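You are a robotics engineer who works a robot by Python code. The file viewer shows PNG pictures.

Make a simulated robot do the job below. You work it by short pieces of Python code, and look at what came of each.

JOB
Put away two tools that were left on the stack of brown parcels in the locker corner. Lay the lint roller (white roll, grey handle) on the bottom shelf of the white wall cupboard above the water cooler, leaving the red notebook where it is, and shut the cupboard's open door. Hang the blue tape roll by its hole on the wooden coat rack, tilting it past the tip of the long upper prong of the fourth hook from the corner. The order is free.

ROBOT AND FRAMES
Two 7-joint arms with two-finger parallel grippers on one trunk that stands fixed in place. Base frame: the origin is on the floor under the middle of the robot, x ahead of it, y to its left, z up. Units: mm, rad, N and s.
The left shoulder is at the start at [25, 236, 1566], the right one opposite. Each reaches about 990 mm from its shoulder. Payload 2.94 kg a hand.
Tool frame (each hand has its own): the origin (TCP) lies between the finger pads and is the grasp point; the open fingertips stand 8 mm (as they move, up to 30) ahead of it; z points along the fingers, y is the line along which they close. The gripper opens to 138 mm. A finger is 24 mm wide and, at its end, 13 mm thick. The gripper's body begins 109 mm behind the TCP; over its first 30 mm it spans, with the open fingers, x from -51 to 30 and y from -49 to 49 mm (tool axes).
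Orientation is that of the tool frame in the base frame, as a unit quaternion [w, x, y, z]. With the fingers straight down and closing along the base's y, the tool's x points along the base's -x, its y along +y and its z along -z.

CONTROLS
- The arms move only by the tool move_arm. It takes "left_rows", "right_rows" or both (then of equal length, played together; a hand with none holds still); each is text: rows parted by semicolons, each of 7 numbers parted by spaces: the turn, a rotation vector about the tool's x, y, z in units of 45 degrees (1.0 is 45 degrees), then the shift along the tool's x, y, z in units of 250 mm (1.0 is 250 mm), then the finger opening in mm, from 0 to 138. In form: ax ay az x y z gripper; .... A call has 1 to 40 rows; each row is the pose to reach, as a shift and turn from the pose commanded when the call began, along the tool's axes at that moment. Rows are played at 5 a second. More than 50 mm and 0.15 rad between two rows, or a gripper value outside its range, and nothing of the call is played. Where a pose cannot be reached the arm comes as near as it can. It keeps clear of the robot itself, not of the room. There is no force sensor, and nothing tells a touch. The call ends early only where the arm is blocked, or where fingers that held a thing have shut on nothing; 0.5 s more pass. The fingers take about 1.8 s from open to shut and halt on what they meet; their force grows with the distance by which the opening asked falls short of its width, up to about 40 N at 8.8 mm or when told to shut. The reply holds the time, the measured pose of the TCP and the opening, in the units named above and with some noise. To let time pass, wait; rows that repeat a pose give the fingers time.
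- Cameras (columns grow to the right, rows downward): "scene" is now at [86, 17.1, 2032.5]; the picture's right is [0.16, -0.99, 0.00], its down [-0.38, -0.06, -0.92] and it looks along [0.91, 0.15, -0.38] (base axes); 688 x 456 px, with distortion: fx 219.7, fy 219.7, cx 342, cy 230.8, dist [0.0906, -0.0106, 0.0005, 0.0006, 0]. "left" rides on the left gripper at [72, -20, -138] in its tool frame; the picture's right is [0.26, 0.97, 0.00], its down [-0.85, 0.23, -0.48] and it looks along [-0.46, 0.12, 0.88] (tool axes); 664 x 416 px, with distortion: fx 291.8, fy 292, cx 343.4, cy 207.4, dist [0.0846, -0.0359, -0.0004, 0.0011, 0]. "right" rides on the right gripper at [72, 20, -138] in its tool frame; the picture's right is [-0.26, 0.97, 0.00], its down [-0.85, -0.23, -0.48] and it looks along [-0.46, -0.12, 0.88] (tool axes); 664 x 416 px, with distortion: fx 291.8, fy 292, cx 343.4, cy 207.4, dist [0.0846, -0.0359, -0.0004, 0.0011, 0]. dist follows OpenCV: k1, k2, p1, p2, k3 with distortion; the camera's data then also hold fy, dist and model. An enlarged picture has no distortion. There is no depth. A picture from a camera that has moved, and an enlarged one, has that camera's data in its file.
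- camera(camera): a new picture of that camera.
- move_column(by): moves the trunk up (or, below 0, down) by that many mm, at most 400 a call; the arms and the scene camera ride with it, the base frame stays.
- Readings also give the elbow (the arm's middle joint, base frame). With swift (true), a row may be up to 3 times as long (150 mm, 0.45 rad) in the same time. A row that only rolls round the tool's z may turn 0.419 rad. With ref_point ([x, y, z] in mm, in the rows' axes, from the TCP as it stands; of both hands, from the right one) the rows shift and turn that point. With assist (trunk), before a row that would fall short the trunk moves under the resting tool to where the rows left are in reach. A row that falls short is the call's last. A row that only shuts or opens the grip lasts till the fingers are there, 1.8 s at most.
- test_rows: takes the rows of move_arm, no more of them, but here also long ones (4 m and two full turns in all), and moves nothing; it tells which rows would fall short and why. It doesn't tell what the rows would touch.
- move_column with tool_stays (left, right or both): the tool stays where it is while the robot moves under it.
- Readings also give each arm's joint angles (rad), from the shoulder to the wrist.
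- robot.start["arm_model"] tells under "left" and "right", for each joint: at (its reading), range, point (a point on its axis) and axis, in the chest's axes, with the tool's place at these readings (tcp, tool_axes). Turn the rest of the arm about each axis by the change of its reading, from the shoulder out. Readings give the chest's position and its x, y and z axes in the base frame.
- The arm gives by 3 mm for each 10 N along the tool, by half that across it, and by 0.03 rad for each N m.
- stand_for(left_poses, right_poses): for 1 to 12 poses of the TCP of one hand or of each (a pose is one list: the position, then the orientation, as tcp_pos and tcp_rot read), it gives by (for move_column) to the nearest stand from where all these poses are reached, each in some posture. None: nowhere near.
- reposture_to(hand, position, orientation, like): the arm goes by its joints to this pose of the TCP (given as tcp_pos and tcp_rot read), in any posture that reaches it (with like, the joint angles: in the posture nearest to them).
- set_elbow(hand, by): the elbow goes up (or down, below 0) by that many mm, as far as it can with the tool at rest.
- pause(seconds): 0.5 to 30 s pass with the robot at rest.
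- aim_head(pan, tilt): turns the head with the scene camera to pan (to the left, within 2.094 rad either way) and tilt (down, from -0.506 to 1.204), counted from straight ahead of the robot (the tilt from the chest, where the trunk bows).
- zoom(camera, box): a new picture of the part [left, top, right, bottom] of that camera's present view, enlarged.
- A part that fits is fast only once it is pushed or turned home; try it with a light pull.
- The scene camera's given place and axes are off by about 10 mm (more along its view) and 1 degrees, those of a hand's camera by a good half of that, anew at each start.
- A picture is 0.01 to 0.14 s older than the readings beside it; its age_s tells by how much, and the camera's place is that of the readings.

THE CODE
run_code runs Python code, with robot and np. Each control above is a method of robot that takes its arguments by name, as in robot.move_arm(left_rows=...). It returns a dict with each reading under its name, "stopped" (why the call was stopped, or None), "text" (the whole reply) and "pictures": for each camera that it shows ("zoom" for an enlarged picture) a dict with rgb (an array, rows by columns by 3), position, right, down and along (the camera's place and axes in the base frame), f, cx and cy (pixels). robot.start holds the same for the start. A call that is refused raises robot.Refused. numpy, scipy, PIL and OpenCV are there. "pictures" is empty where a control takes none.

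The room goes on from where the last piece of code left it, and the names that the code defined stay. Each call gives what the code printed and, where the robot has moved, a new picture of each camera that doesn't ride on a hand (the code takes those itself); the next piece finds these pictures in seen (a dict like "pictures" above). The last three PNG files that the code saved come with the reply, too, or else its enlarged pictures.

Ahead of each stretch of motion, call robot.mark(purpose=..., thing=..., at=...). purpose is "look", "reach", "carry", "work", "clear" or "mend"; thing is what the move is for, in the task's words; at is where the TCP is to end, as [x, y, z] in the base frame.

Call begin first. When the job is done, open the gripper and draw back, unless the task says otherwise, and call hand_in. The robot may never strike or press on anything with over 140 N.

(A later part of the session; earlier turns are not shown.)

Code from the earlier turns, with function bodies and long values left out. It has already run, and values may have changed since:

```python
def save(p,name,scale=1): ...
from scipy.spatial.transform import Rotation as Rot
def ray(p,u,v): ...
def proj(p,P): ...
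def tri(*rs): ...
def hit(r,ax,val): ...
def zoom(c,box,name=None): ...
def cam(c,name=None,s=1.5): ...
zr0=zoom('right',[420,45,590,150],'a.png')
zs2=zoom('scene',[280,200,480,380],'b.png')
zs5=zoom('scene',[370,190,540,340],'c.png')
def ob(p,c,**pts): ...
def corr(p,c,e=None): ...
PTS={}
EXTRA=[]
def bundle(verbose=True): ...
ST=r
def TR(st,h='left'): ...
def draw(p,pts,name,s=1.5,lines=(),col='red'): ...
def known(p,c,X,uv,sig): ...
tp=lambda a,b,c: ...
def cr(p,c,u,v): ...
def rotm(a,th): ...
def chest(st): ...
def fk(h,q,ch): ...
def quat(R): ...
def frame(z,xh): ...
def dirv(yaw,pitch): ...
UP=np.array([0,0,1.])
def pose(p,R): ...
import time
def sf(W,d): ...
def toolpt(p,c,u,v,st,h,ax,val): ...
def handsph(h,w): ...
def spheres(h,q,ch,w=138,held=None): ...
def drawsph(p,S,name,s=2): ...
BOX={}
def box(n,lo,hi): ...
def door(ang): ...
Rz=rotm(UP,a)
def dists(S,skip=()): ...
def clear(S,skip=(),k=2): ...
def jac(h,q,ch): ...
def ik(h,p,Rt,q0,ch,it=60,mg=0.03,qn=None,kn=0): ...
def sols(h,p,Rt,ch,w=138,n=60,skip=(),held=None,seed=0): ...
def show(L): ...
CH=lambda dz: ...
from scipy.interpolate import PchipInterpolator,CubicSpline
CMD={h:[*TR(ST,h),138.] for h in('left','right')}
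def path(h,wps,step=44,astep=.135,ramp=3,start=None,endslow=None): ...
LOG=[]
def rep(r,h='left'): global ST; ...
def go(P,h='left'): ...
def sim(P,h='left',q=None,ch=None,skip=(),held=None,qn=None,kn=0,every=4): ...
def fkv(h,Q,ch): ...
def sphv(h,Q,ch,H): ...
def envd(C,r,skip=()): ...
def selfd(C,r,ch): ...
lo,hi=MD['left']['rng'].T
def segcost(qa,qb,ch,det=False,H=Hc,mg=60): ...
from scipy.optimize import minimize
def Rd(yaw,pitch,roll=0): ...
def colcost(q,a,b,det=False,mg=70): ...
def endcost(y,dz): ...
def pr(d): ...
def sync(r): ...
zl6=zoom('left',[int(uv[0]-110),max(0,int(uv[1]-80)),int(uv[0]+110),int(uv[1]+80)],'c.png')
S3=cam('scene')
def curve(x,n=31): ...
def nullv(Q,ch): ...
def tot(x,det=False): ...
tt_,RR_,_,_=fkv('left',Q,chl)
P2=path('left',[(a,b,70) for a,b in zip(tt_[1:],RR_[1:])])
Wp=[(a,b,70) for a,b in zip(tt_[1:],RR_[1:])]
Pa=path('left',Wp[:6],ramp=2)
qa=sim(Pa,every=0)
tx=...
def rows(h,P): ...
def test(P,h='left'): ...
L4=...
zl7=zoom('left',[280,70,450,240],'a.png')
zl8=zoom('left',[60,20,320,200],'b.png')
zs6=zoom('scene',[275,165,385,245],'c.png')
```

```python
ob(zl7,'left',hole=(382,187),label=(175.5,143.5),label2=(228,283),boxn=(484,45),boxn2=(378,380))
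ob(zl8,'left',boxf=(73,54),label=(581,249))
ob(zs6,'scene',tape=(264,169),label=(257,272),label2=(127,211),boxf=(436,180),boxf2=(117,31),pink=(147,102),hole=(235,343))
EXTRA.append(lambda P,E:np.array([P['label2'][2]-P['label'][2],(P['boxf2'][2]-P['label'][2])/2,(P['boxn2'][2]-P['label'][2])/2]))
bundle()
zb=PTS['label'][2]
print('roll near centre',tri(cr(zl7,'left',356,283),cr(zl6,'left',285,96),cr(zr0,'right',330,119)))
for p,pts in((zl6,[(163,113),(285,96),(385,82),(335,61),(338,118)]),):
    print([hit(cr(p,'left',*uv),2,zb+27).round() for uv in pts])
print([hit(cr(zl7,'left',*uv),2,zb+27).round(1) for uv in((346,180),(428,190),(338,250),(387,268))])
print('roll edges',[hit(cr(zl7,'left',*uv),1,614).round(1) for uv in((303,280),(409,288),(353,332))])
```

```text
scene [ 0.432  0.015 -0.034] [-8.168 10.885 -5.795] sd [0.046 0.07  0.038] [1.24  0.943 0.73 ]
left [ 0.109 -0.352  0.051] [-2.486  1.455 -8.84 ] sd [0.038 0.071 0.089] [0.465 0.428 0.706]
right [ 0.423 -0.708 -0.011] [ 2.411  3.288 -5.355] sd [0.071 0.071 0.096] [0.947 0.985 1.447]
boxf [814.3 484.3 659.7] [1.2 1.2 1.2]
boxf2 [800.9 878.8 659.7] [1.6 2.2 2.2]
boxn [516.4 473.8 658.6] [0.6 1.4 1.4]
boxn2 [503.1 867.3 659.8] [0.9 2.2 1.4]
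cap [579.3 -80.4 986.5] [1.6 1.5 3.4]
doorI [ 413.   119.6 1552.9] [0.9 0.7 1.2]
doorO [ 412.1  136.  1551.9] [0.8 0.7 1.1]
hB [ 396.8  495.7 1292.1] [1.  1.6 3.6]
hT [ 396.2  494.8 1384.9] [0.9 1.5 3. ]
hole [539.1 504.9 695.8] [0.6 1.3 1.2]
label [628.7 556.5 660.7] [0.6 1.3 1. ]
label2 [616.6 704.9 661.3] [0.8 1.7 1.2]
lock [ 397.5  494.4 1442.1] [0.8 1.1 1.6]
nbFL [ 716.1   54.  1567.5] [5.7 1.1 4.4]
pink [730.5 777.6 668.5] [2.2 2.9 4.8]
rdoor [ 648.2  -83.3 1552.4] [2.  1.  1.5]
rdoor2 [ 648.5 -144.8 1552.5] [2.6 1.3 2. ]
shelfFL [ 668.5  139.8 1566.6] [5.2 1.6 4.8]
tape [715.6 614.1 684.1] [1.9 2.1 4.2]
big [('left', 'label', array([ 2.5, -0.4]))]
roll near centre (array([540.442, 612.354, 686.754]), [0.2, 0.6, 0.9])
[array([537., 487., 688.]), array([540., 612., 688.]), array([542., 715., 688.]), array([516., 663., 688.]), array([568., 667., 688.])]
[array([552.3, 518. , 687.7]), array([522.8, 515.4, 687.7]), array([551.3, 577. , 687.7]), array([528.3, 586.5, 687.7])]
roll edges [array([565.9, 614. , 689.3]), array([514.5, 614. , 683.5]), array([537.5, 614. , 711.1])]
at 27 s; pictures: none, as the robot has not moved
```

```python
box('parcel',[510,474,0],[816,880,660.5])
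sync(ST)
Rg=Rd(89,35);cg=np.array([538.3,532,686.5]);pg=cg-Rg@[3,0,21]
P=path('left',[(pg-Rg[:,2]*30+[0,0,18],Rg,62),(pg,Rg,58)],step=35,ramp=2,endslow=3);sim(P,every=2)
if test(P):
    robot.mark(purpose="reach",thing="lint roller",at=pg.tolist())
    go(P)
    L5=cam('left','a.png');zl9=zoom('left',[260,100,460,260],'b.png');zs7=zoom('scene',[285,190,345,235],'c.png')
    print(robot.camera(camera='left').keys())
```

```text
0 [550. 453. 769.] [ 0.51 -0.19  0.31  1.71 -1.05 -1.62  1.03] [226. 168. 789.] [(52, 'locker', 33), (69, 'cooler', 10)] 
2 [538. 497. 730.] [ 0.46 -0.13  0.32  1.53 -1.14 -1.54  1.27] [214. 194. 779.] [(34, 'locker', 39), (43, 'parcel', 25)] 
4 [538. 517. 701.] [ 0.45 -0.1   0.34  1.47 -1.12 -1.48  1.32] [209. 206. 775.] [(14, 'parcel', 25), (35, 'locker', 35)] 
rows 5 worst (14, (14, 'parcel', 25), 4)
every row is in reach
t 28.6 stopped None | tcp [537.5 515.5 701. ] err [-0.5 -1.  -0. ] rot err [-0.002  0.002  0.001] w 59.0 
 q [0.445, -0.108, 0.346, 1.473, -1.121, -1.484, 1.318] elbow [208.3, 204.2, 774.3] chest [45.7, -0.4, 1125.0] [0.1254, -0.0003, 0.9921] [(15, 'parcel', 25), (34, 'locker', 35)]
dict_keys(['stopped', 'text', 'taken', 'pictures'])
at 29 s; pictures: scene, a.png, b.png, c.png
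```

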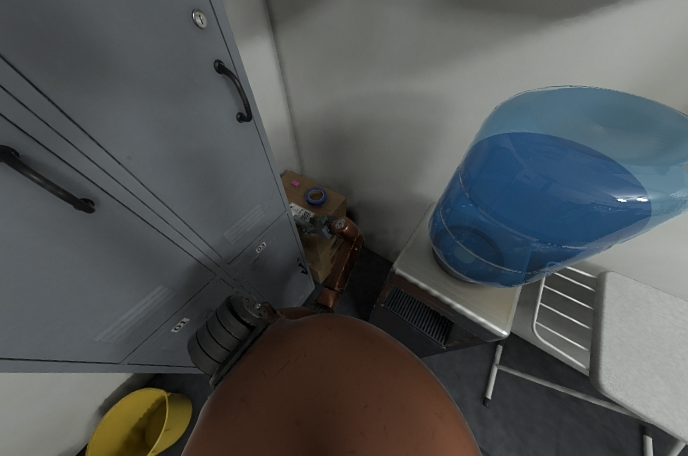

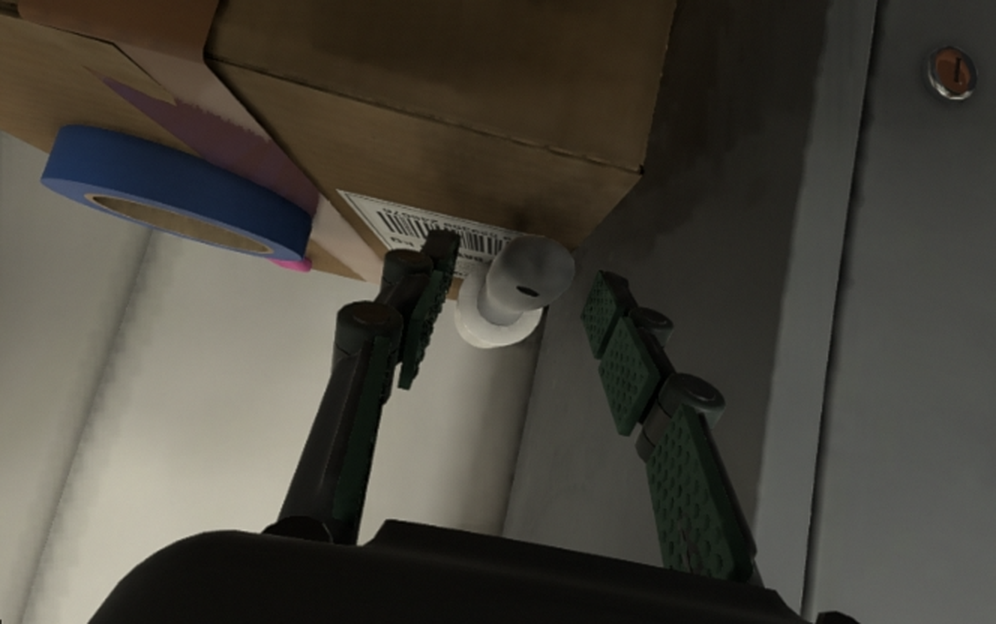

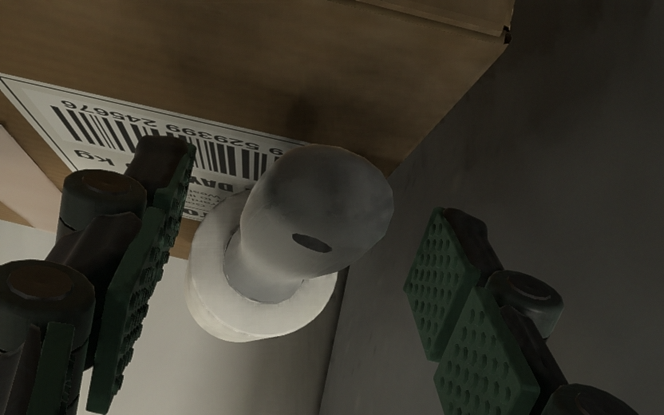

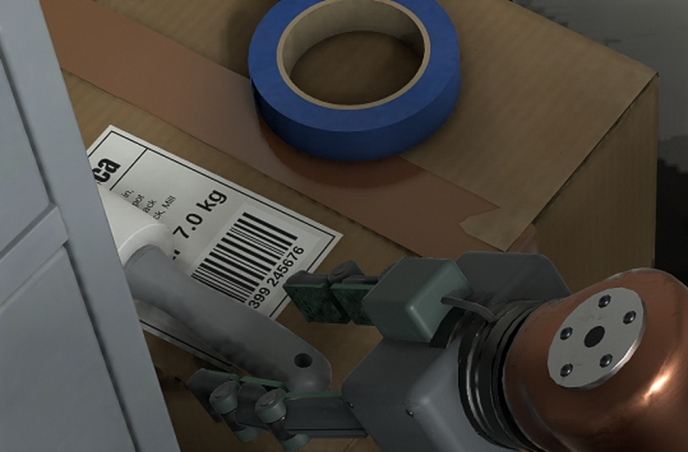

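```python
hp,e=tri(cr(zl9,'left',312,243),cr(zl7,'left',382,187),cr(zl6,'left',180,113));t,R=TR(ST);ht=R.T@(hp-t);print(hp,e,ht)
print('tips',[toolpt(zl9,'left',*uv,ST,'left',1,29.7) for uv in((437,207),(403,289))])
if abs(ht[1])<4 and abs(hp[2]-696)<4:
    robot.mark(purpose="reach",thing="lint roller",at=pg.tolist())
    pg2=CMD['left'][0]+R[:,1]*ht[1]
    go([(pg2,Rg,44),(pg2,Rg,0)])
    zl10=zoom('left',[260,100,460,260],'a.png');STg=ST
    if 20<ST['left_width']<34:
        robot.mark(purpose="carry",thing="lint roller",at=[715,92,1610])
        go(path('left',[(pg2+[8,-8,70],None,0)],step=30,ramp=2))
        zl11=zoom('left',[260,100,460,260],'b.png');zoom('scene',[280,170,370,240],'c.png')
```

```text
[538.902 502.638 696.226] [0.6, 1.1, 0.8] [11.284 -1.623 -7.761]
tips [array([14.4, 29.7, 24.3]), array([-10.2,  29.7,  26.1])]
t 29.6 stopped None | tcp [538.7 515.  700.5] err [-1.  -1.5 -0.5] rot err [-0.002  0.002  0.001] w 30.7 
 q [0.45, -0.108, 0.347, 1.466, -1.121, -1.482, 1.321] elbow [212.1, 203.8, 776.1] chest [45.7, -0.3, 1125.0] [0.1255, -0.0002, 0.9921] [(14, 'parcel', 25), (50, 'locker', 35)]
t 31.1 stopped None | tcp [546.2 508.6 770.5] err [-1.5  0.1 -0.5] rot err [-0.004  0.002 -0.001] w 30.7 
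 q [0.522, -0.098, 0.332, 1.578, -1.126, -1.599, 1.18] elbow [233.0, 206.0, 786.6] chest [45.9, -0.3, 1124.8] [0.1258, -0.0001, 0.9921] [(58, 'locker', 39), (84, 'parcel', 25)]
at 31 s; pictures: scene, a.png, b.png, c.png
```

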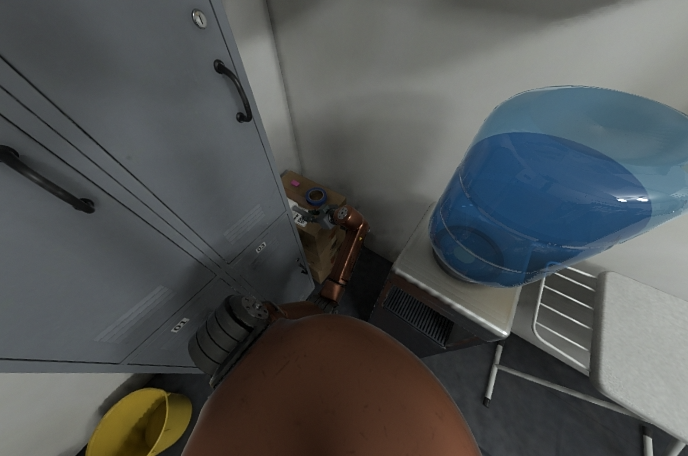

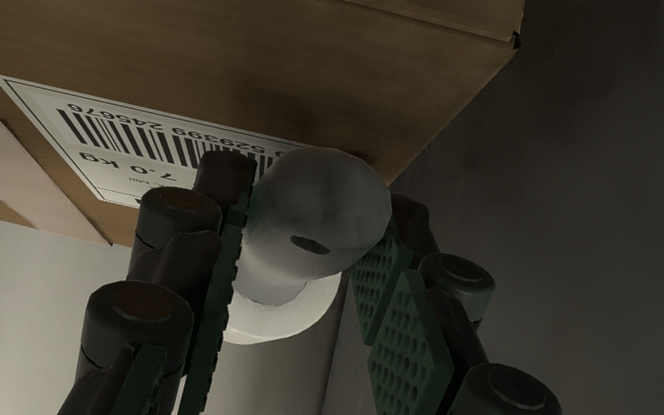

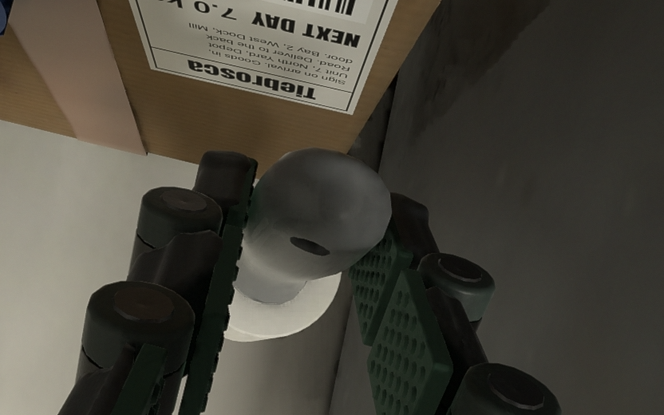

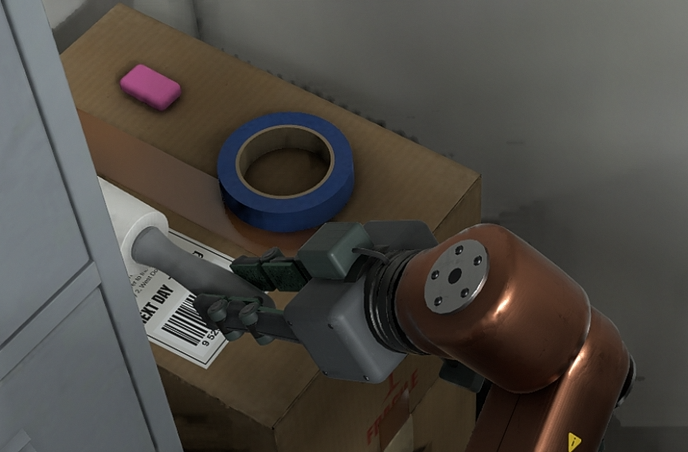

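```python
def circ(c,r,n=UP,N=40):
    n=np.array(n,float);n/=np.linalg.norm(n);a=np.cross(n,[0.01,1,0.02]);a/=np.linalg.norm(a);b=np.cross(n,a)
    return np.array([np.array(c)+r*(a*np.cos(k)+b*np.sin(k)) for k in np.linspace(0,2*np.pi,N)])
Ls=[circ([579,-80,z],r) for z,r in((1415,122),(1400,133),(1200,133))]
draw(corr(S3,'scene'),[],'a.png',1.5,Ls);draw(corr(zs5,'scene'),[],'b.png',1.3,Ls)
t,R=TR(STg)
ax0=R.T@(np.array([538.3,487,686.5])-t);ax1=R.T@(np.array([541,715,686.5])-t);print(ax0,ax1)
t,R=TR(ST);d=(ax1-ax0)/228
zs8=zoom('scene',[280,170,370,240])
draw(corr(zl11,'left'),[],'c.png',1.3,[circ(t+R@(ax0+d*k),26,R@d) for k in(125,228)])
```

```text
[ 27.554  -0.09  -14.863] [-103.537    0.952  171.699]
at 31 s; pictures: a.png, b.png, c.png
```

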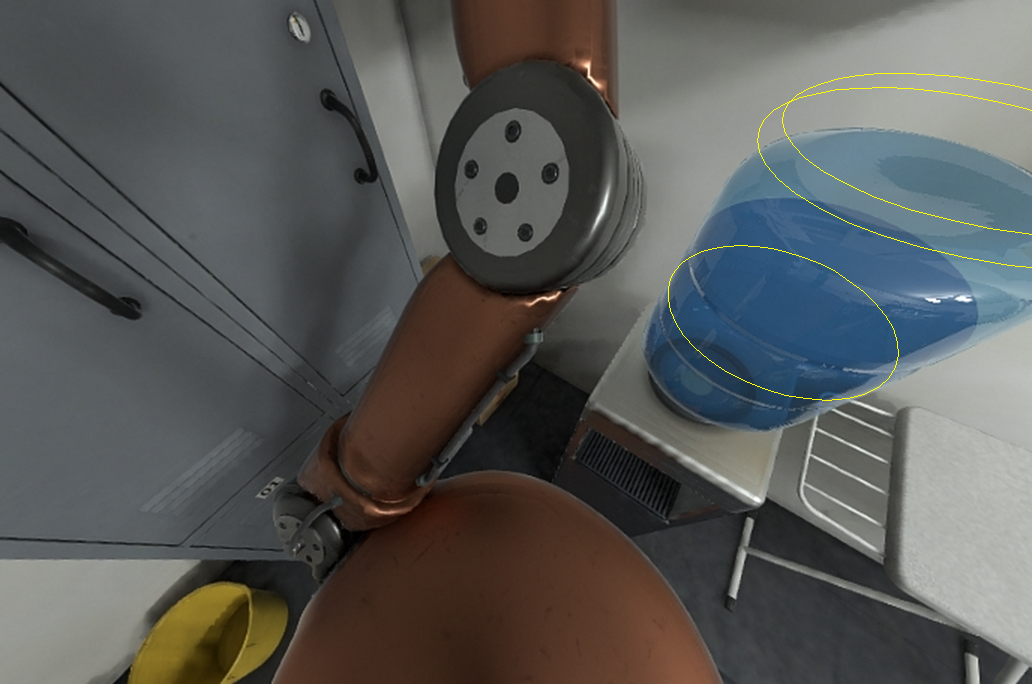

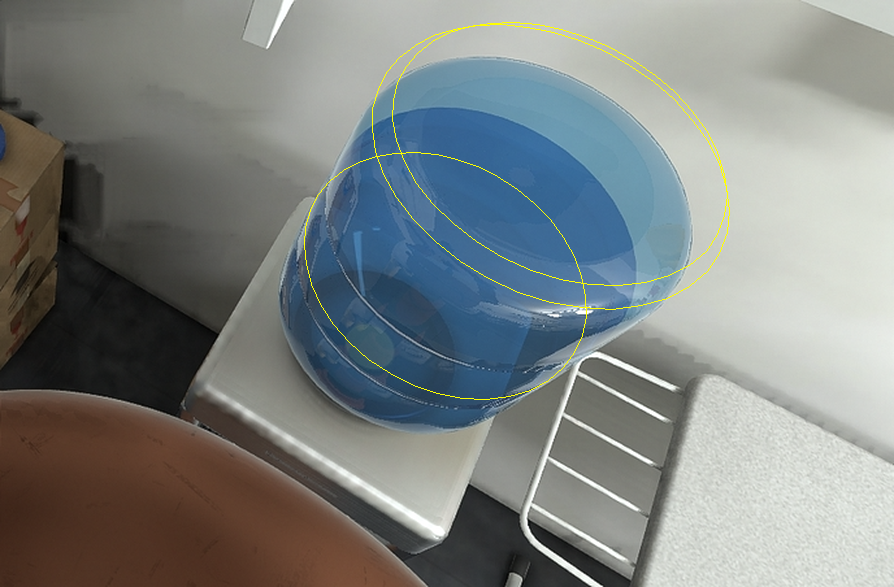

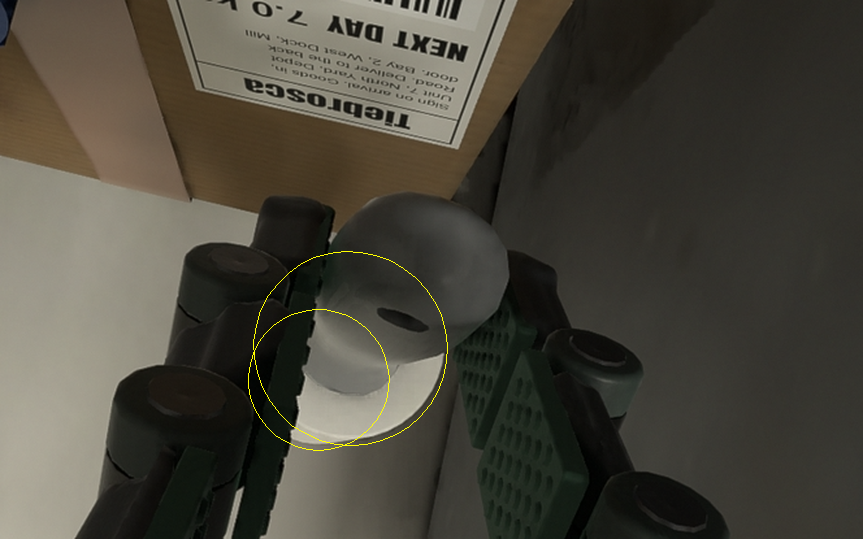

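```python
box('bottle',[444,-215,950],[714,55,1370])
box('cupL',[667,140,1549],[938,158,2300]);box('cupB',[667,-330,1549],[938,158,1567]);box('note',[712,-105,1560],[925,60,1585])
BOX['door']=(np.array([540,138.5,1926.]),np.array([128,9,375.]),Rz)
def sd(n,C):
    c,hf,Rb=BOX[n];d=np.abs((C-c)@Rb)
    d=np.stack([np.hypot(d[...,0],d[...,1])-hf[0],d[...,2]-hf[2]],-1) if n=='bottle' else d-hf
    return np.sqrt((np.maximum(d,0)**2).sum(-1))+np.minimum(d.max(-1),0)
def dists(S,skip=()): return {n:sd(n,S[:,:3])-S[:,3] for n in BOX if n not in skip}
def envd(C,r,skip=('floor','board','lhandle4','lhandle2')): return np.min([sd(n,C) for n in BOX if n not in skip],0)-r
dr=rotm([0,1,0],np.radians(.8))@(ax1-ax0)/228;a0=np.array([2.,0,22])-45*dr
ROLL=np.array([[*(a0+dr*k),r] for k,r in((15,15),(60,15),(100,14),(140,29),(175,28),(212,30))])
H3=np.vstack([[(0,24,15,15),(0,-24,15,15),(0,27,-42,15),(0,-27,-42,15),(0,22,-138,38),(0,-22,-138,38),(-35,0,-140,25),(77,-21,-148,32),(0,0,-200,42)],ROLL])
def Rplace(psi=2.5,phi=20,up=0): return rotm(UP,np.radians(psi))@rotm([0,1,0],np.radians(-up))@rotm([1,0,0],np.radians(phi))@Rd(0,34.3)
Rp=Rplace();pp=np.array([686,95.5,1593.])-Rp@a0;print(pp,pp+Rp@(a0+228*dr))
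for dz in(39,-100):
    print(dz);show([s_ for s_ in sols('left',pp,Rp,CH(dz),31,held=ROLL,skip=('cupB','cupL','note'),n=50) if s_[0][5]<0])
def plan(qs,ch,pe,Re,x0,H,mg=50,mgend=25,n=31,extra=None,it=150,skip=('floor','board','lhandle4','lhandle2'),jm=.12):
    def curve(x,n=n):
        X=np.vstack([qs,x.reshape(-1,7)]);return CubicSpline(np.linspace(0,1,len(X)),X,bc_type='natural')(np.linspace(0,1,n))
    M=np.interp(np.arange(n),[0,n-6,n-1],[mg,mg,mgend])
    def tot(x,det=False):
        Q=curve(x);C,r,t,R=sphv('left',Q,ch,H);E=envd(C,r,skip);e=E.min(1);s=selfd(C,r,ch).min(1);dQ=np.diff(Q,axis=0)
        nn,sv=nullv((Q[1:]+Q[:-1])/2,ch);nu=(nn*dQ).sum(1)
        if det: return e.round(),s.min().round(),np.abs(nu).sum().round(2),sv.min().round(2),np.linalg.norm(np.diff(t,axis=0),axis=1).sum().round()
        return (dQ**2).sum()*3+(np.diff(t,axis=0)**2).sum()/2e4+(nu**2).sum()*300+(np.maximum(M-e,0)**2).sum()/300+(np.maximum(mg+10-E[:,:16].min(1),0)**2).sum()/300+(np.maximum(15-s,0)**2).sum()/100+(np.maximum(.22-sv,0)**2).sum()*100+(np.linalg.norm(t[-1]-pe)/8)**2+(Rot.from_matrix(R[-1].T@Re).magnitude()/.06)**2+(np.maximum(Q-hi+jm,0)**2+np.maximum(lo+jm-Q,0)**2).sum()*50+(extra(Q,t,R) if extra else 0)
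    s=minimize(tot,np.ravel(x0),method='L-BFGS-B',options=dict(maxiter=it,eps=1e-5));print(round(s.fun,2),s.x.reshape(-1,7).round(2),tot(s.x,1))
    Q=curve(s.x,13);t,R,_,_=fkv('left',Q,ch);return t,R,s.x.reshape(-1,7)
Rpre=Rplace(8,20,4);ppre=np.array([590,62,1605.])
res={}
for dz in (39,):
    p0=CMD['left'][0]+[0,0,400+dz];qs,e=ik('left',p0,CMD['left'][1],ST['left_joint angles'],CH(dz));print(qs,e,clear(spheres('left',qs,CH(dz),31,ROLL)))
    x0=[[.4,-.1,0,1.9,-.7,-1,.8],[.3,0,-.3,2.1,-.2,-.6,.3],[.6,-.1,-.3,2.1,-.3,-1.2,.1],[1.1,-.2,-.1,2.0,-.5,-1.85,0]]
    res[dz]=plan(qs,CH(dz),ppre,Rpre,x0,H3)
```

```text
[ 714.13    92.113 1606.269] [ 913.754  106.431 1593.337]
39
   [ 2.23  0.8  -1.98  1.87  1.12 -1.21  1.51] [ 316.  324. 1834.] [(-41, 'door', 12), (-4, 'knob', 13)]
   [ 1.71  0.78 -1.31  1.84  0.83 -1.65  1.23] [ 382.  364. 1685.] [(-52, 'knob', 12), (-39, 'door', 12)]
   [ 1.36  0.51 -0.8   1.76  0.41 -1.92  0.84] [ 408.  312. 1544.] [(-39, 'door', 12), (-15, 'knob', 12)]
   [ 1.2  -0.3   0.06  1.54 -0.67 -1.75 -0.06] [ 340.   67. 1436.] [(10, 'wall', 64), (19, 'door', 41)]
-100
   [ 2.21  0.83 -1.65  1.65  1.24 -1.41  1.16] [ 312.  332. 1696.] [(-50, 'door', 12), (-43, 'knob', 12)]
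   [ 1.67  0.58 -0.83  1.57  0.67 -1.91  0.8 ] [ 404.  300. 1528.] [(-43, 'door', 11), (-11, 'knob', 12)]
   [ 1.58 -0.25  0.27  1.31 -0.69 -1.82 -0.12] [ 365.   52. 1422.] [(10, 'wall', 64), (19, 'door', 41)]
[ 0.504 -0.083  0.337  1.39  -1.131 -1.568  1.25 ] 6.69187737464653e-07 [(59, 'locker', 39), (85, 'lhandle', 47)]
35.45 [[ 0.4  -0.2   0.36  1.89 -0.76 -1.29  1.16]
 [ 0.03  0.23 -0.32  2.24 -0.44 -0.32  0.98]
 [ 0.33 -0.02 -0.87  2.38 -0.88 -1.23  0.53]
 [ 1.02 -0.33 -0.32  1.85 -0.85 -1.96  0.04]] (array([ 58.,  56.,  55.,  56.,  61.,  61.,  56.,  51.,  48.,  48.,  53.,  62.,  77.,  80.,  64.,  -5., -10.,  38.,  39.,  44.,  42.,  43.,  48.,
        49.,  47.,  45.,  40.,  36.,  28.,  19.,   6.]), np.float64(11.0), np.float64(0.47), np.float64(0.3), np.float64(909.0))
at 31 s; pictures: none, as the robot has not moved
```

```python
import os;print(os.cpu_count())
def seed(wps,qs,ch,k=5):
    P=path('left',wps,start=(fk('left',qs,ch)[0],fk('left',qs,ch)[1],0),ramp=1);q=qs;Q=[]
    for p,R,w in P: q,e=ik('left',p,R,q,ch);Q.append(q)
    return np.array([Q[int(round(i))-1] for i in np.linspace(0,len(Q),k+1)[1:]])
Rpre=Rplace(8,20,8);ppre=np.array([590,55,1612.])
cands=[[([600,330,1300],Rd(15,0),0),([520,170,1440],Rd(-30,15),0),([480,30,1500],Rd(-15,0),0),(ppre,Rpre,0)],
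       [([560,340,1280],Rd(20,-10),0),([400,220,1400],Rd(0,-55),0),([370,30,1520],Rd(-10,-45),0),(ppre,Rpre,0)],
       [([620,330,1300],Rd(10,10),0),([560,120,1450],Rd(-45,25),0),([500,-40,1540],Rd(-30,5),0),(ppre,Rpre,0)]]
res=[];t0=time.time()
for c in cands:
    res.append(plan(qs,CH(39),ppre,Rpre,seed(c,qs,CH(39)),H3,n=41,it=120));print(time.time()-t0)
```

```text
2
6.9 [[ 0.07 -0.   -0.06  1.58 -1.2  -0.94  1.29]
 [-0.45  0.3  -0.52  2.25 -1.1  -0.54  1.06]
 [-0.13  0.3  -0.69  2.36 -0.78 -0.36  1.29]
 [ 0.43 -0.03 -0.88  2.33 -0.93 -1.38  0.63]
 [ 1.01 -0.31 -0.35  1.86 -0.85 -1.94  0.1 ]] (array([ 58.,  67.,  77.,  87.,  95.,  98.,  99.,  98.,  95.,  93.,  93., 100., 112., 107.,  96.,  86.,  78.,  70.,  64.,  51.,  48.,  49.,  50.,
        52.,  48.,  49.,  54.,  61.,  57.,  55.,  53.,  53.,  54.,  50.,  47.,  47.,  42.,  38.,  31.,  24.,  14.]), np.float64(16.0), np.float64(0.37), np.float64(0.2), np.float64(883.0))
17.091896772384644
100.97 [[ 0.05  0.13 -0.28  1.59 -1.6  -0.91  1.53]
 [-0.28  0.17 -0.52  2.32 -1.88 -1.02  2.39]
 [-0.1   0.25 -0.63  1.85 -2.73 -1.14  2.3 ]
 [ 0.1   0.19 -0.62  2.4  -2.    0.4   2.45]
 [ 0.99  0.17 -0.21  2.3  -3.28  2.04  3.17]] (array([ 58.,  70.,  85., 102., 110., 103.,  97.,  93.,  90.,  88.,  90.,  95., 102., 109.,  80.,  53.,  47.,  58.,  88.,  91.,  74.,  69.,  54.,
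        50.,  54.,  59.,  64.,  60.,  65.,  75.,  78.,  81.,  82.,  82.,  83.,  76.,  55.,  42.,  16., -22.,   5.]), np.float64(13.0), np.float64(0.42), np.float64(0.17), np.float64(1697.0))
38.408843755722046
46.45 [[ 0.44  0.2  -0.09  1.89 -0.98 -1.07  1.08]
 [-0.14  0.2  -0.49  2.31 -1.   -1.16  1.17]
 [ 1.    0.49 -1.18  2.45  0.8  -0.36  1.4 ]
 [ 2.44  1.06 -1.13  2.47  1.37 -1.54  1.95]
 [ 2.2   0.8  -1.75  2.23  1.06 -1.66  1.83]] (array([ 58.,  94., 109., 115.,  98.,  83.,  60.,  48.,  60.,  68.,  57.,  58.,  63.,  47.,  52.,  70.,  89.,  84.,  34.,  24.,  34.,  68.,  89.,
        55.,  38.,  49.,  35.,  35.,  68.,  61.,  59.,  64.,  69.,  74.,  62.,  47.,  43.,  41.,  -1.,  -1.,  11.]), np.float64(10.0), np.float64(0.66), np.float64(0.22), np.float64(2290.0))
55.739365100860596
at 31 s; pictures: none, as the robot has not moved
```

```python
robot.mark(purpose="carry",thing="lint roller",at=pp.tolist())
r=robot.move_column(by=400);sync(r);rep(r)
r=robot.aim_head(pan=0.2,tilt=0.62);ST=r;print(r['text'])
zl12=zoom('left',[260,100,460,260],'a.png')
S4=cam('scene');uv=proj(corr(S4,'scene'),[720,40,1620])[0]
zs9=zoom('scene',[int(uv[0]-90),int(uv[1]-60),int(uv[0]+90),int(uv[1]+80)],'b.png')
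uv=proj(corr(S4,'scene'),[900,420,1770])[0]
zs10=zoom('scene',[int(uv[0]-57),int(uv[1]-38),int(uv[0]+57),int(uv[1]+38)],'c.png')
qs=np.array(ST['left_joint angles']);chl=chest(ST)
Rpre=Rplace(8,20,8);ppre=np.array([600,50,1615.])
tt_,RR_,X=plan(qs,chl,ppre,Rpre,res[0][2],H3,n=41,it=200,extra=lambda Q,t,R:((nullv((Q[1:]+Q[:-1])/2,chl)[0]*np.diff(Q,axis=0)).sum(1)**2).sum()*1500)
Wp=[(a,b,0) for a,b in zip(tt_[1:],RR_[1:])];P=path('left',Wp);sim(P,every=2,held=ROLL)
```

```text
t 36.5 stopped None | tcp [ 545.5  506.9 1169.7] err [0. 0. 0.] rot err [0. 0. 0.] w 30.7 
 q [0.525, -0.145, 0.424, 1.391, -1.211, -1.506, 1.23] elbow [228.5, 189.3, 1212.5] chest [0.3, 0.2, 1523.9] [0.0008, -0.0002, 1.0] [(57, 'locker', 39), (83, 'lhandle', 47)]
time: 37.8
left_tcp_pos: [547.0, 505.6, 1169.2]
left_tcp_rot: [0.33, -0.622, 0.631, 0.325]
left_width: 30.7
left_joint angles: [0.527, -0.145, 0.424, 1.389, -1.211, -1.506, 1.23]
left_elbow: [227.5, 187.5, 1212.9]
right_tcp_pos: [288.3, -560.7, 1478.0]
right_tcp_rot: [0.001, 0.297, 0.955, 0.001]
right_width: 137.8
right_joint angles: [0.827, 2.384, -0.74, 2.142, 2.236, -1.459, 0.771]
right_elbow: [-72.4, -530.4, 1754.8]
trunk travel left (down, up): [-695.0, 39.0]
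chest position: [0.2, 0.3, 1524.1]
chest axes: [[1.0, 0.0, -0.0007], [0.0, 1.0, 0.0001], [0.0007, -0.0001, 1.0]]
head pan, tilt: [0.201, 0.621]
9.33 [[ 0.11 -0.01 -0.01  1.65 -1.33 -0.87  1.24]
 [-0.45  0.2  -0.4   2.22 -1.15 -0.51  1.09]
 [-0.03  0.33 -0.75  2.44 -0.69 -0.53  1.17]
 [ 0.48 -0.06 -0.82  2.28 -0.94 -1.32  0.69]
 [ 1.14 -0.29 -0.3   1.79 -0.82 -1.96  0.09]] (array([ 57.,  69.,  82.,  94.,  98.,  99.,  99.,  97.,  93.,  89.,  88.,  92., 100., 102., 111., 120., 111., 100.,  89.,  79.,  60.,  48.,  48.,
        47.,  48.,  48.,  49.,  51.,  48.,  49.,  54.,  53.,  49.,  43.,  41.,  41.,  39.,  34.,  27.,  21.,  16.]), np.float64(16.0), np.float64(0.12), np.float64(0.19), np.float64(936.0))
0 [ 552.  507. 1175.] [ 0.52 -0.14  0.4   1.4  -1.22 -1.48  1.23] [ 226.  190. 1211.] [(78, 'locker', 36), (86, 'lhandle', 47)] 
2 [ 583.  503. 1201.] [ 0.46 -0.12  0.31  1.43 -1.26 -1.33  1.25] [ 209.  199. 1200.] [(95, 'locker', 47), (99, 'lhandle', 47)] 
4 [ 606.  491. 1223.] [ 0.35 -0.08  0.2   1.49 -1.29 -1.15  1.26] [ 175.  214. 1182.] [(102, 'lhandle', 47), (102, 'locker', 47)] 
6 [ 617.  453. 1236.] [ 0.22 -0.05  0.08  1.57 -1.33 -0.97  1.26] [ 133.  228. 1166.] [(105, 'lhandle', 47), (118, 'locker', 47)] 
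8 [ 589.  408. 1225.] [ 0.02 -0.   -0.05  1.71 -1.34 -0.79  1.22] [  59.  246. 1151.] [(92, 'lhandle', 47), (124, 'locker', 42)] 
10 [ 529.  354. 1223.] [-0.22  0.05 -0.19  1.94 -1.29 -0.64  1.11] [ -35.  261. 1153.] [(102, 'lhandle', 47), (136, 'locker', 39)] 
12 [ 474.  292. 1234.] [-0.42  0.11 -0.31  2.12 -1.24 -0.51  1.1 ] [-109.  275. 1171.] [(137, 'locker', 7), (138, 'lhandle', 36)] 
14 [ 453.  229. 1277.] [-0.45  0.2  -0.44  2.28 -1.05 -0.47  1.05] [-126.  303. 1181.] [(110, 'locker', 7), (143, 'lhandle3', 2)] 
16 [ 450.  174. 1320.] [-0.39  0.26 -0.53  2.35 -0.91 -0.43  1.07] [-107.  325. 1178.] [(88, 'bottle', 62), (89, 'locker', 7)] 
18 [ 450.  115. 1370.] [-0.27  0.31 -0.62  2.41 -0.77 -0.42  1.11] [ -62.  344. 1170.] [(50, 'door', 64), (52, 'bottle', 62)] 
20 [ 451.   55. 1427.] [-0.08  0.32 -0.72  2.44 -0.67 -0.5   1.13] [  10.  346. 1161.] [(47, 'bottle', 59), (47, 'cupB', 64)] 
22 [ 469.   11. 1493.] [ 0.17  0.19 -0.82  2.43 -0.72 -0.8   1.01] [ 108.  295. 1161.] [(52, 'rdoor', 64), (54, 'cupB', 64)] 
24 [ 488.   10. 1528.] [ 0.34  0.05 -0.85  2.36 -0.86 -1.09  0.85] [ 164.  234. 1176.] [(50, 'door', 47), (54, 'rdoor', 64)] 
26 [ 509.   21. 1554.] [ 0.5  -0.09 -0.81  2.26 -0.94 -1.35  0.66] [ 210.  177. 1205.] [(48, 'cupS', 64), (52, 'door', 47)] 
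28 [ 540.   37. 1577.] [ 0.68 -0.19 -0.68  2.13 -0.96 -1.56  0.45] [ 255.  131. 1248.] [(40, 'cupS', 64), (42, 'cupB', 62)] 
30 [ 574.   47. 1599.] [ 0.91 -0.28 -0.49  1.96 -0.93 -1.76  0.26] [ 295.   88. 1309.] [(31, 'note', 62), (32, 'cupL', 64)] 
32 [ 595.   50. 1615.] [ 1.1  -0.31 -0.32  1.81 -0.86 -1.91  0.1 ] [ 321.   66. 1364.] [(18, 'note', 62), (28, 'cupL', 64)] 
33 [ 598.   51. 1618.] [ 1.14 -0.31 -0.29  1.78 -0.84 -1.94  0.08] [ 326.   62. 1375.] [(16, 'note', 62), (28, 'cupL', 64)] 
rows 34 worst (16, (16, 'note', 62), 33)
at 38 s; pictures: scene, a.png, b.png, c.png
```

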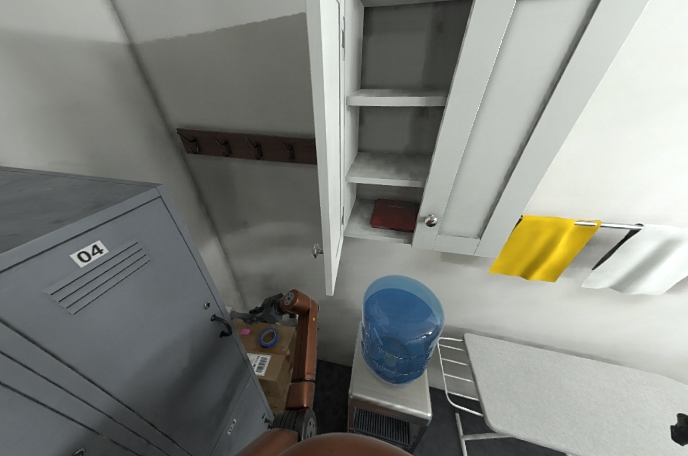

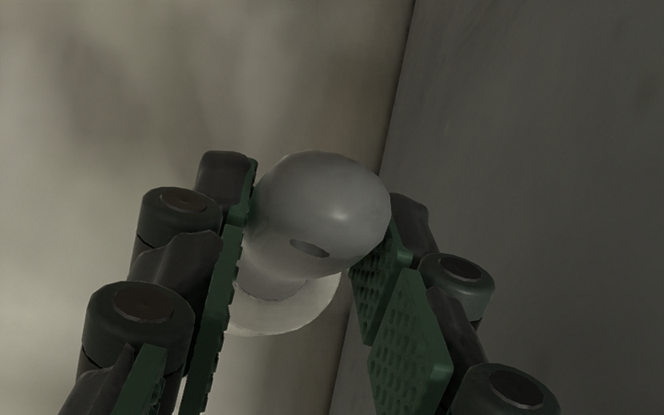

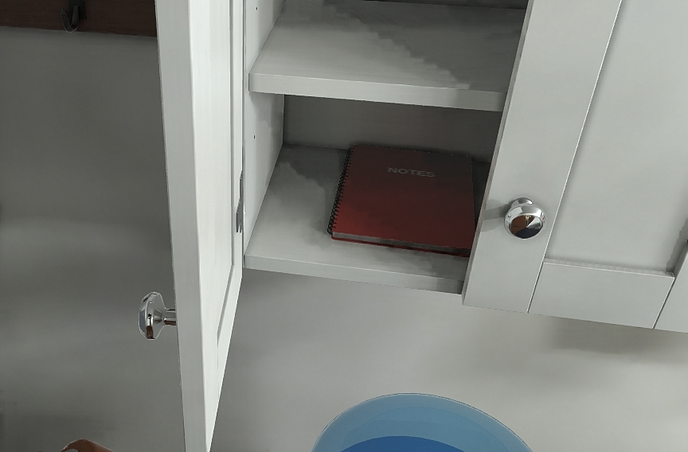

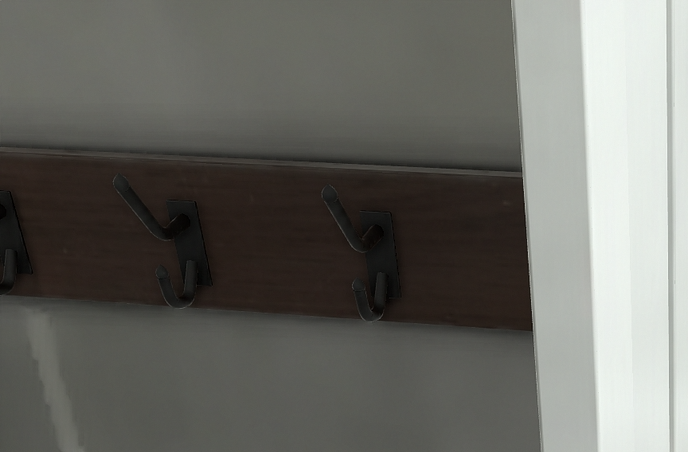

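```python
P=path('left',Wp[:11],ramp=2);qp=sim(P,every=0,held=ROLL);print(P[-1][0])
if test(P):
    robot.mark(purpose="carry",thing="lint roller",at=pp.tolist())
    go(P);print('pred',qp)
    L6=cam('left','a.png');ST6=ST
    zl13=zoom('left',[260,100,460,260],'b.png')
    uv=proj(corr(S4,'scene'),[680,40,1620])[0]
    zs11=zoom('scene',[int(uv[0]-90),int(uv[1]-60),int(uv[0]+90),int(uv[1]+80)],'c.png')
```

```text
rows 30 worst (37, (37, 'cupL', 64), 29)
[ 564.239   44.993 1592.003]
every row is in reach
t 44.4 stopped None | tcp [ 565.    46.5 1592.2] err [0.8 1.5 0.2] rot err [ 0.001  0.005 -0.001] w 29.3 
 q [0.833, -0.257, -0.545, 2.018, -0.937, -1.7, 0.309] elbow [280.7, 98.0, 1288.9] chest [0.0, -0.1, 1524.3] [0.0006, -0.0004, 1.0] [(48, 'door', 39), (68, 'cupB', 25)]
pred [ 0.832 -0.254 -0.551  2.014 -0.942 -1.697  0.317]
at 44 s; pictures: scene, a.png, b.png, c.png
```

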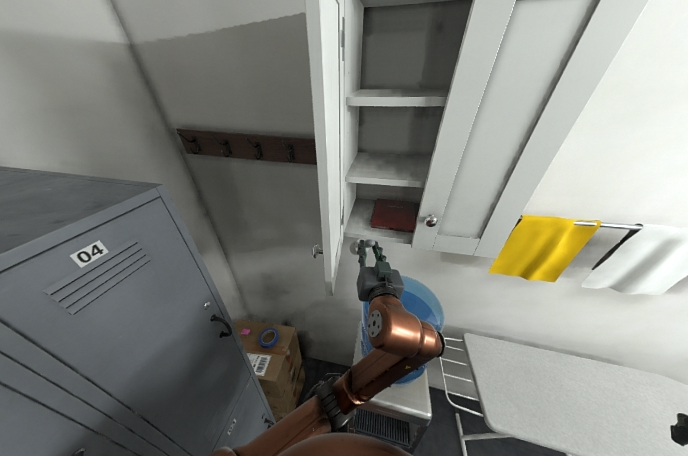

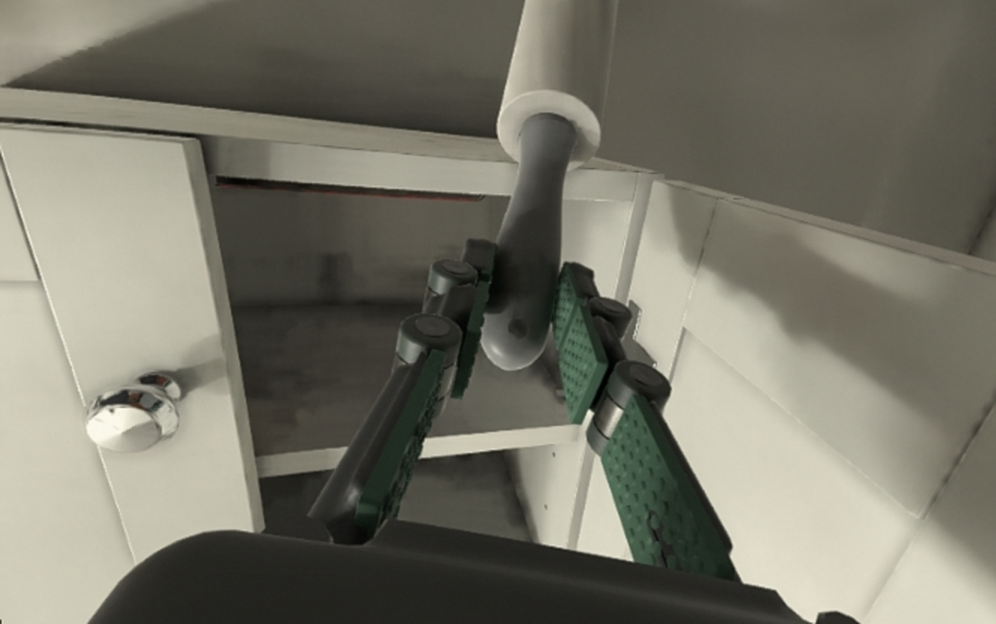

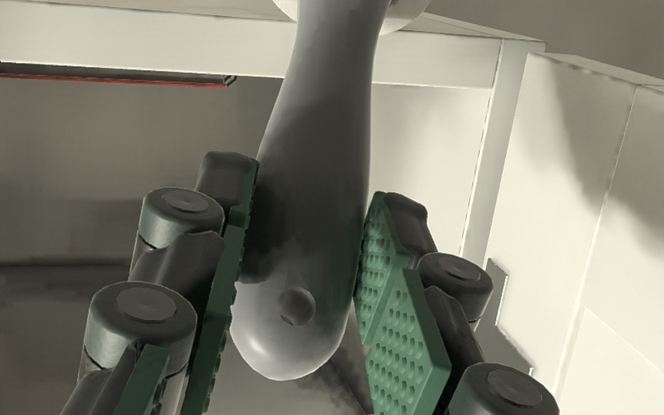

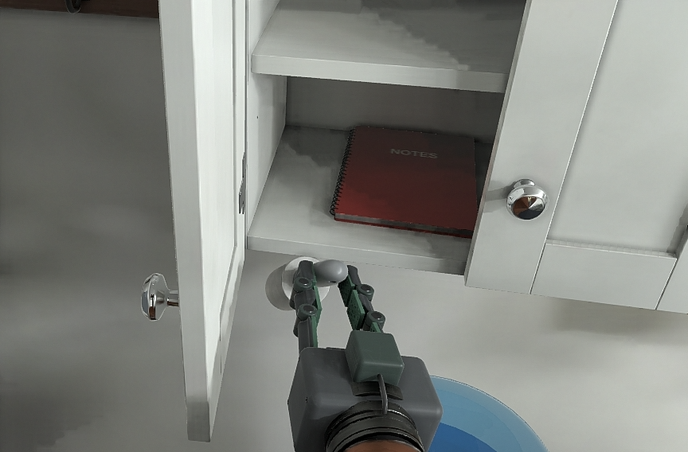

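```python
zl14=zoom('left',[260,0,480,260],'a.png')
uv=proj(corr(S4,'scene'),[600,60,1560])[0]
zs12=zoom('scene',[int(uv[0]-45),int(uv[1]-35),int(uv[0]+45),int(uv[1]+35)],'b.png')
L7=cam('left','c.png')
t,R=TR(ST);print(R)
```

```text
[[-0.126 -0.233  0.964]
 [ 0.139  0.958  0.25 ]
 [-0.982  0.166 -0.089]]
at 44 s; pictures: a.png, b.png, c.png
```

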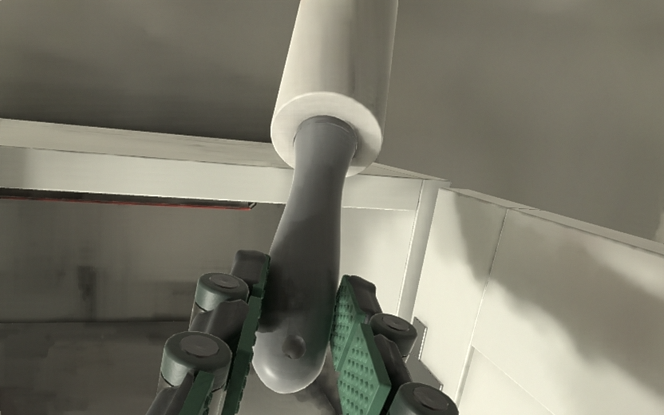

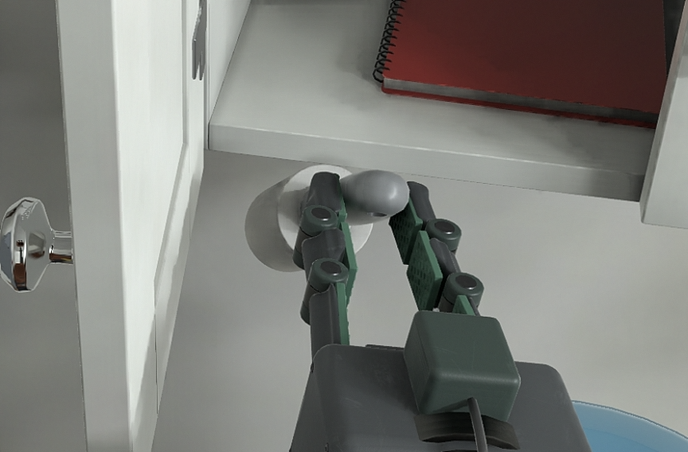

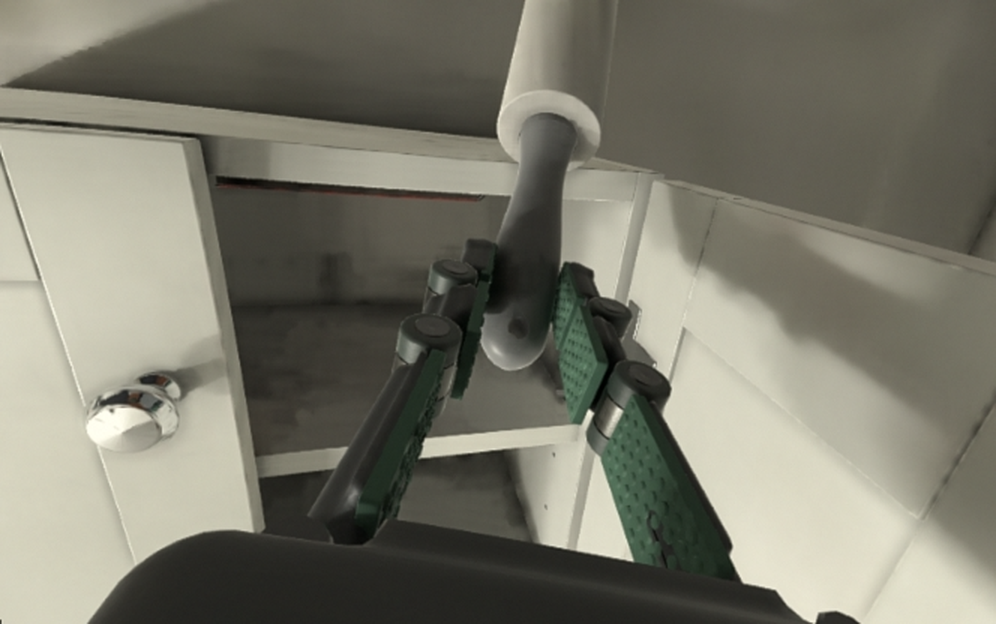

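```python
for n,uv in dict(rollc=(326,134),hole=(293,347),end=(284,390)).items(): print(n,toolpt(zl14,'left',*uv,ST,'left',1,0))
t,R=TR(ST)
a,e=tri(cr(zl14,'left',326,134),cr(zs12,'scene',325,211));print(a,e,R.T@(a-t))
b,e=tri(cr(zl14,'left',293,347),cr(zs12,'scene',380,214));print(b,e,R.T@(b-t))
ob(zl13,'left',shelfFL=(492,88),shelfFLb=(501,38));ob(zs12,'scene',shelfFL=(210,123),shelfFLb=(210,150))
ob(L7,'left',rdoor=(183/1.5,141/1.5),shelf2b=(580/1.5,424/1.5));ob(zs11,'scene',rdoor=(466,286),rdoor2=(530,294),shelf2b=(253,73),doorO=(189,440),doorI=(210,442),nbFL=(334,220))
EXTRA.append(lambda P,E:np.r_[(P['shelfFL']-P['shelfFLb'])[:2],P['nbFL'][2]-P['shelfFL'][2]-.5])
bundle(False)
for n in('shelfFL','shelfFLb','shelf2b','rdoor','doorO','doorI','nbFL'):print(n,PTS[n])
zs=PTS['shelfFL'][2]
print('back left',hit(cr(zs11,'scene',285,125),2,zs),'spiral',hit(cr(zs12,'scene',374,75),2,zs+7),hit(cr(zs11,'scene',349,130),2,zs+7))
print('door now',hit(cr(zs11,'scene',189,440),2,1551.5),'before',hit(cr(zs2,'scene',184,429),2,1551.5))
for i,(p,Rr,w) in enumerate(LOG[-1][2]):
    if i>12: print(i,(p+Rr@(a0+228*dr)).round(),(Rr@dr).round(2),Rr[:,1].round(2))
```

```text
rollc [ 52.4   0.  113.6]
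hole [-11.3   0.    6. ]
end [-23.8   0.   -4.3]
[ 650.889   75.706 1530.607] [0.7, 0.7] [53.694 -2.262 95.58 ]
[ 567.307   44.074 1600.448] [0.8, 0.8] [-8.73  -1.497  0.886]
big [('left', 'label', array([ 2.6, -0.5]))]
shelfFL [ 668.359  140.972 1565.881]
shelfFLb [ 668.224  140.888 1548.607]
shelf2b [ 679.27   139.577 1742.308]
rdoor [ 649.412  -82.903 1550.997]
doorO [ 412.35   136.455 1551.297]
doorI [ 413.327  120.065 1552.262]
nbFL [ 716.811   54.73  1566.386]
back left [ 930.126  140.985 1565.881] spiral [ 721.221   59.996 1572.881] [ 918.779   55.211 1572.881]
door now [ 412.252  136.678 1551.5  ] before [ 412.105  136.38  1551.5  ]
13 [ 628.  253. 1367.] [0.84 0.07 0.54] [-0.08  1.    0.01]
14 [ 624.  215. 1392.] [0.83 0.03 0.56] [ 0.02  1.   -0.08]
15 [ 620.  180. 1420.] [0.81 0.   0.59] [ 0.12  0.98 -0.16]
16 [ 615.  144. 1451.] [ 0.79 -0.02  0.62] [ 0.22  0.95 -0.24]
17 [ 610.  106. 1482.] [ 0.77 -0.05  0.64] [ 0.32  0.9  -0.3 ]
18 [ 606.   69. 1514.] [ 0.74 -0.08  0.67] [ 0.42  0.83 -0.36]
19 [ 602.   33. 1549.] [ 0.72 -0.1   0.69] [ 0.49  0.78 -0.38]
20 [ 602.    1. 1584.] [ 0.7  -0.11  0.71] [ 0.5   0.79 -0.36]
21 [ 609.  -18. 1623.] [ 0.68 -0.11  0.73] [ 0.47  0.82 -0.31]
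22 [ 620.  -11. 1648.] [ 0.68 -0.08  0.73] [ 0.38  0.89 -0.25]
23 [ 632.   -3. 1662.] [ 0.68 -0.04  0.73] [ 0.27  0.94 -0.19]
24 [ 646.    8. 1673.] [ 0.7  -0.01  0.71] [ 0.16  0.98 -0.14]
25 [ 662.   25. 1679.] [0.73 0.03 0.69] [ 0.04  1.   -0.08]
26 [ 681.   42. 1684.] [0.76 0.06 0.65] [-0.06  1.   -0.02]
27 [ 705.   55. 1685.] [0.8  0.09 0.6 ] [-0.15  0.99  0.06]
28 [ 730.   69. 1680.] [0.84 0.12 0.53] [-0.21  0.97  0.13]
29 [ 743.   75. 1677.] [0.86 0.13 0.49] [-0.23  0.96  0.16]
at 44 s; pictures: none, as the robot has not moved
```

```python
box('cupL',[668,141,1548.5],[938,158,2300]);box('cupB',[668,-330,1548.5],[938,158,1566]);box('note',[716,-105,1560],[925,60,1582]);box('cupS',[679,-330,1742],[938,150,1760])
piv=np.array([1.,0,27])
def rdir(th): return np.array([-np.sin(np.radians(th)),0,np.cos(np.radians(th))])
def rollsph(th,piv=piv): return np.array([[*(piv+rdir(th)*(k-45)),r] for k,r in((15,15),(60,15),(100,14),(140,29),(175,27),(212,30))])
def Rr(psi,beta,phi,th): return rotm(UP,np.radians(psi))@rotm([0,1,0],np.radians(beta))@rotm([1,0,0],np.radians(phi))@Rd(0,th)
def wp(c,*a,w=0,pv=None): R=Rr(*a);return (np.array(c,float)-R@(piv if pv is None else pv),R,w)
sync(ST);print(Rot.from_matrix(Rr(22.5,42.5,13,-38).T@CMD['left'][1]).as_rotvec(),CMD['left'][0]+CMD['left'][1]@piv)
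W1=[wp([545,42,1592],21,41,10,-38),wp([497,30,1630],18,39,6,-38)]
W2=[wp([495,32,1680],16,37,3,-38),wp([545,48,1715],14,36,0,-38),wp([640,74,1712],13,36,0,-38)]
P=path('left',W1+W2,step=14,astep=.04);sim(P,held=rollsph(-38),every=2);test(P)
```

```text
[-0.001 -0.001 -0.   ] [ 590.905   53.393 1588.822]
0 [ 561.   45. 1592.] [ 0.83 -0.26 -0.55  2.02 -0.95 -1.7   0.31] [ 282.   99. 1288.] [(0, 'cupB', 62), (35, 'door', 62)] 
2 [ 539.   40. 1593.] [ 0.81 -0.28 -0.6   2.05 -0.99 -1.73  0.32] [ 275.   94. 1285.] [(14, 'cupB', 62), (39, 'door', 62)] 
4 [ 512.   33. 1596.] [ 0.8  -0.3  -0.66  2.09 -1.05 -1.77  0.32] [ 268.   86. 1283.] [(28, 'cupB', 63), (42, 'door', 62)] 
6 [ 489.   27. 1608.] [ 0.83 -0.33 -0.69  2.11 -1.09 -1.81  0.3 ] [ 266.   74. 1290.] [(30, 'cupB', 64), (45, 'door', 62)] 
8 [ 472.   23. 1628.] [ 0.88 -0.36 -0.69  2.12 -1.12 -1.84  0.28] [ 269.   59. 1304.] [(25, 'cupB', 64), (42, 'door', 64)] 
10 [ 469.   24. 1655.] [ 0.96 -0.36 -0.64  2.11 -1.1  -1.86  0.27] [ 285.   53. 1326.] [(17, 'cupB', 64), (37, 'door', 64)] 
12 [ 469.   26. 1682.] [ 1.05 -0.37 -0.58  2.1  -1.09 -1.87  0.25] [ 296.   45. 1349.] [(17, 'cupB', 64), (37, 'door', 64)] 
14 [ 485.   31. 1702.] [ 1.09 -0.36 -0.51  2.07 -1.05 -1.84  0.26] [ 306.   45. 1363.] [(16, 'cupB', 64), (35, 'door', 64)] 
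16 [ 509.   39. 1714.] [ 1.12 -0.34 -0.44  2.04 -1.   -1.79  0.28] [ 314.   50. 1369.] [(19, 'cupB', 64), (31, 'door', 64)] 
18 [ 535.   46. 1715.] [ 1.11 -0.32 -0.4   2.01 -0.96 -1.74  0.31] [ 320.   60. 1368.] [(19, 'note', 64), (21, 'cupB', 64)] 
20 [ 561.   54. 1715.] [ 1.11 -0.29 -0.36  1.98 -0.91 -1.68  0.33] [ 325.   71. 1366.] [(17, 'note', 64), (20, 'cupL', 64)] 
22 [ 587.   61. 1714.] [ 1.1  -0.26 -0.32  1.94 -0.86 -1.63  0.35] [ 331.   81. 1365.] [(13, 'cupL', 64), (20, 'cupB', 64)] 
24 [ 609.   67. 1712.] [ 1.1  -0.24 -0.29  1.91 -0.83 -1.58  0.37] [ 335.   89. 1365.] [(8, 'cupL', 64), (18, 'cupB', 64)] 
25 [ 614.   68. 1712.] [ 1.1  -0.23 -0.29  1.9  -0.82 -1.58  0.37] [ 336.   91. 1365.] [(7, 'cupL', 64), (18, 'cupB', 64)] 
rows 26 worst (0, (0, 'cupB', 62), 0)
every row is in reach
at 44 s; pictures: scene
```

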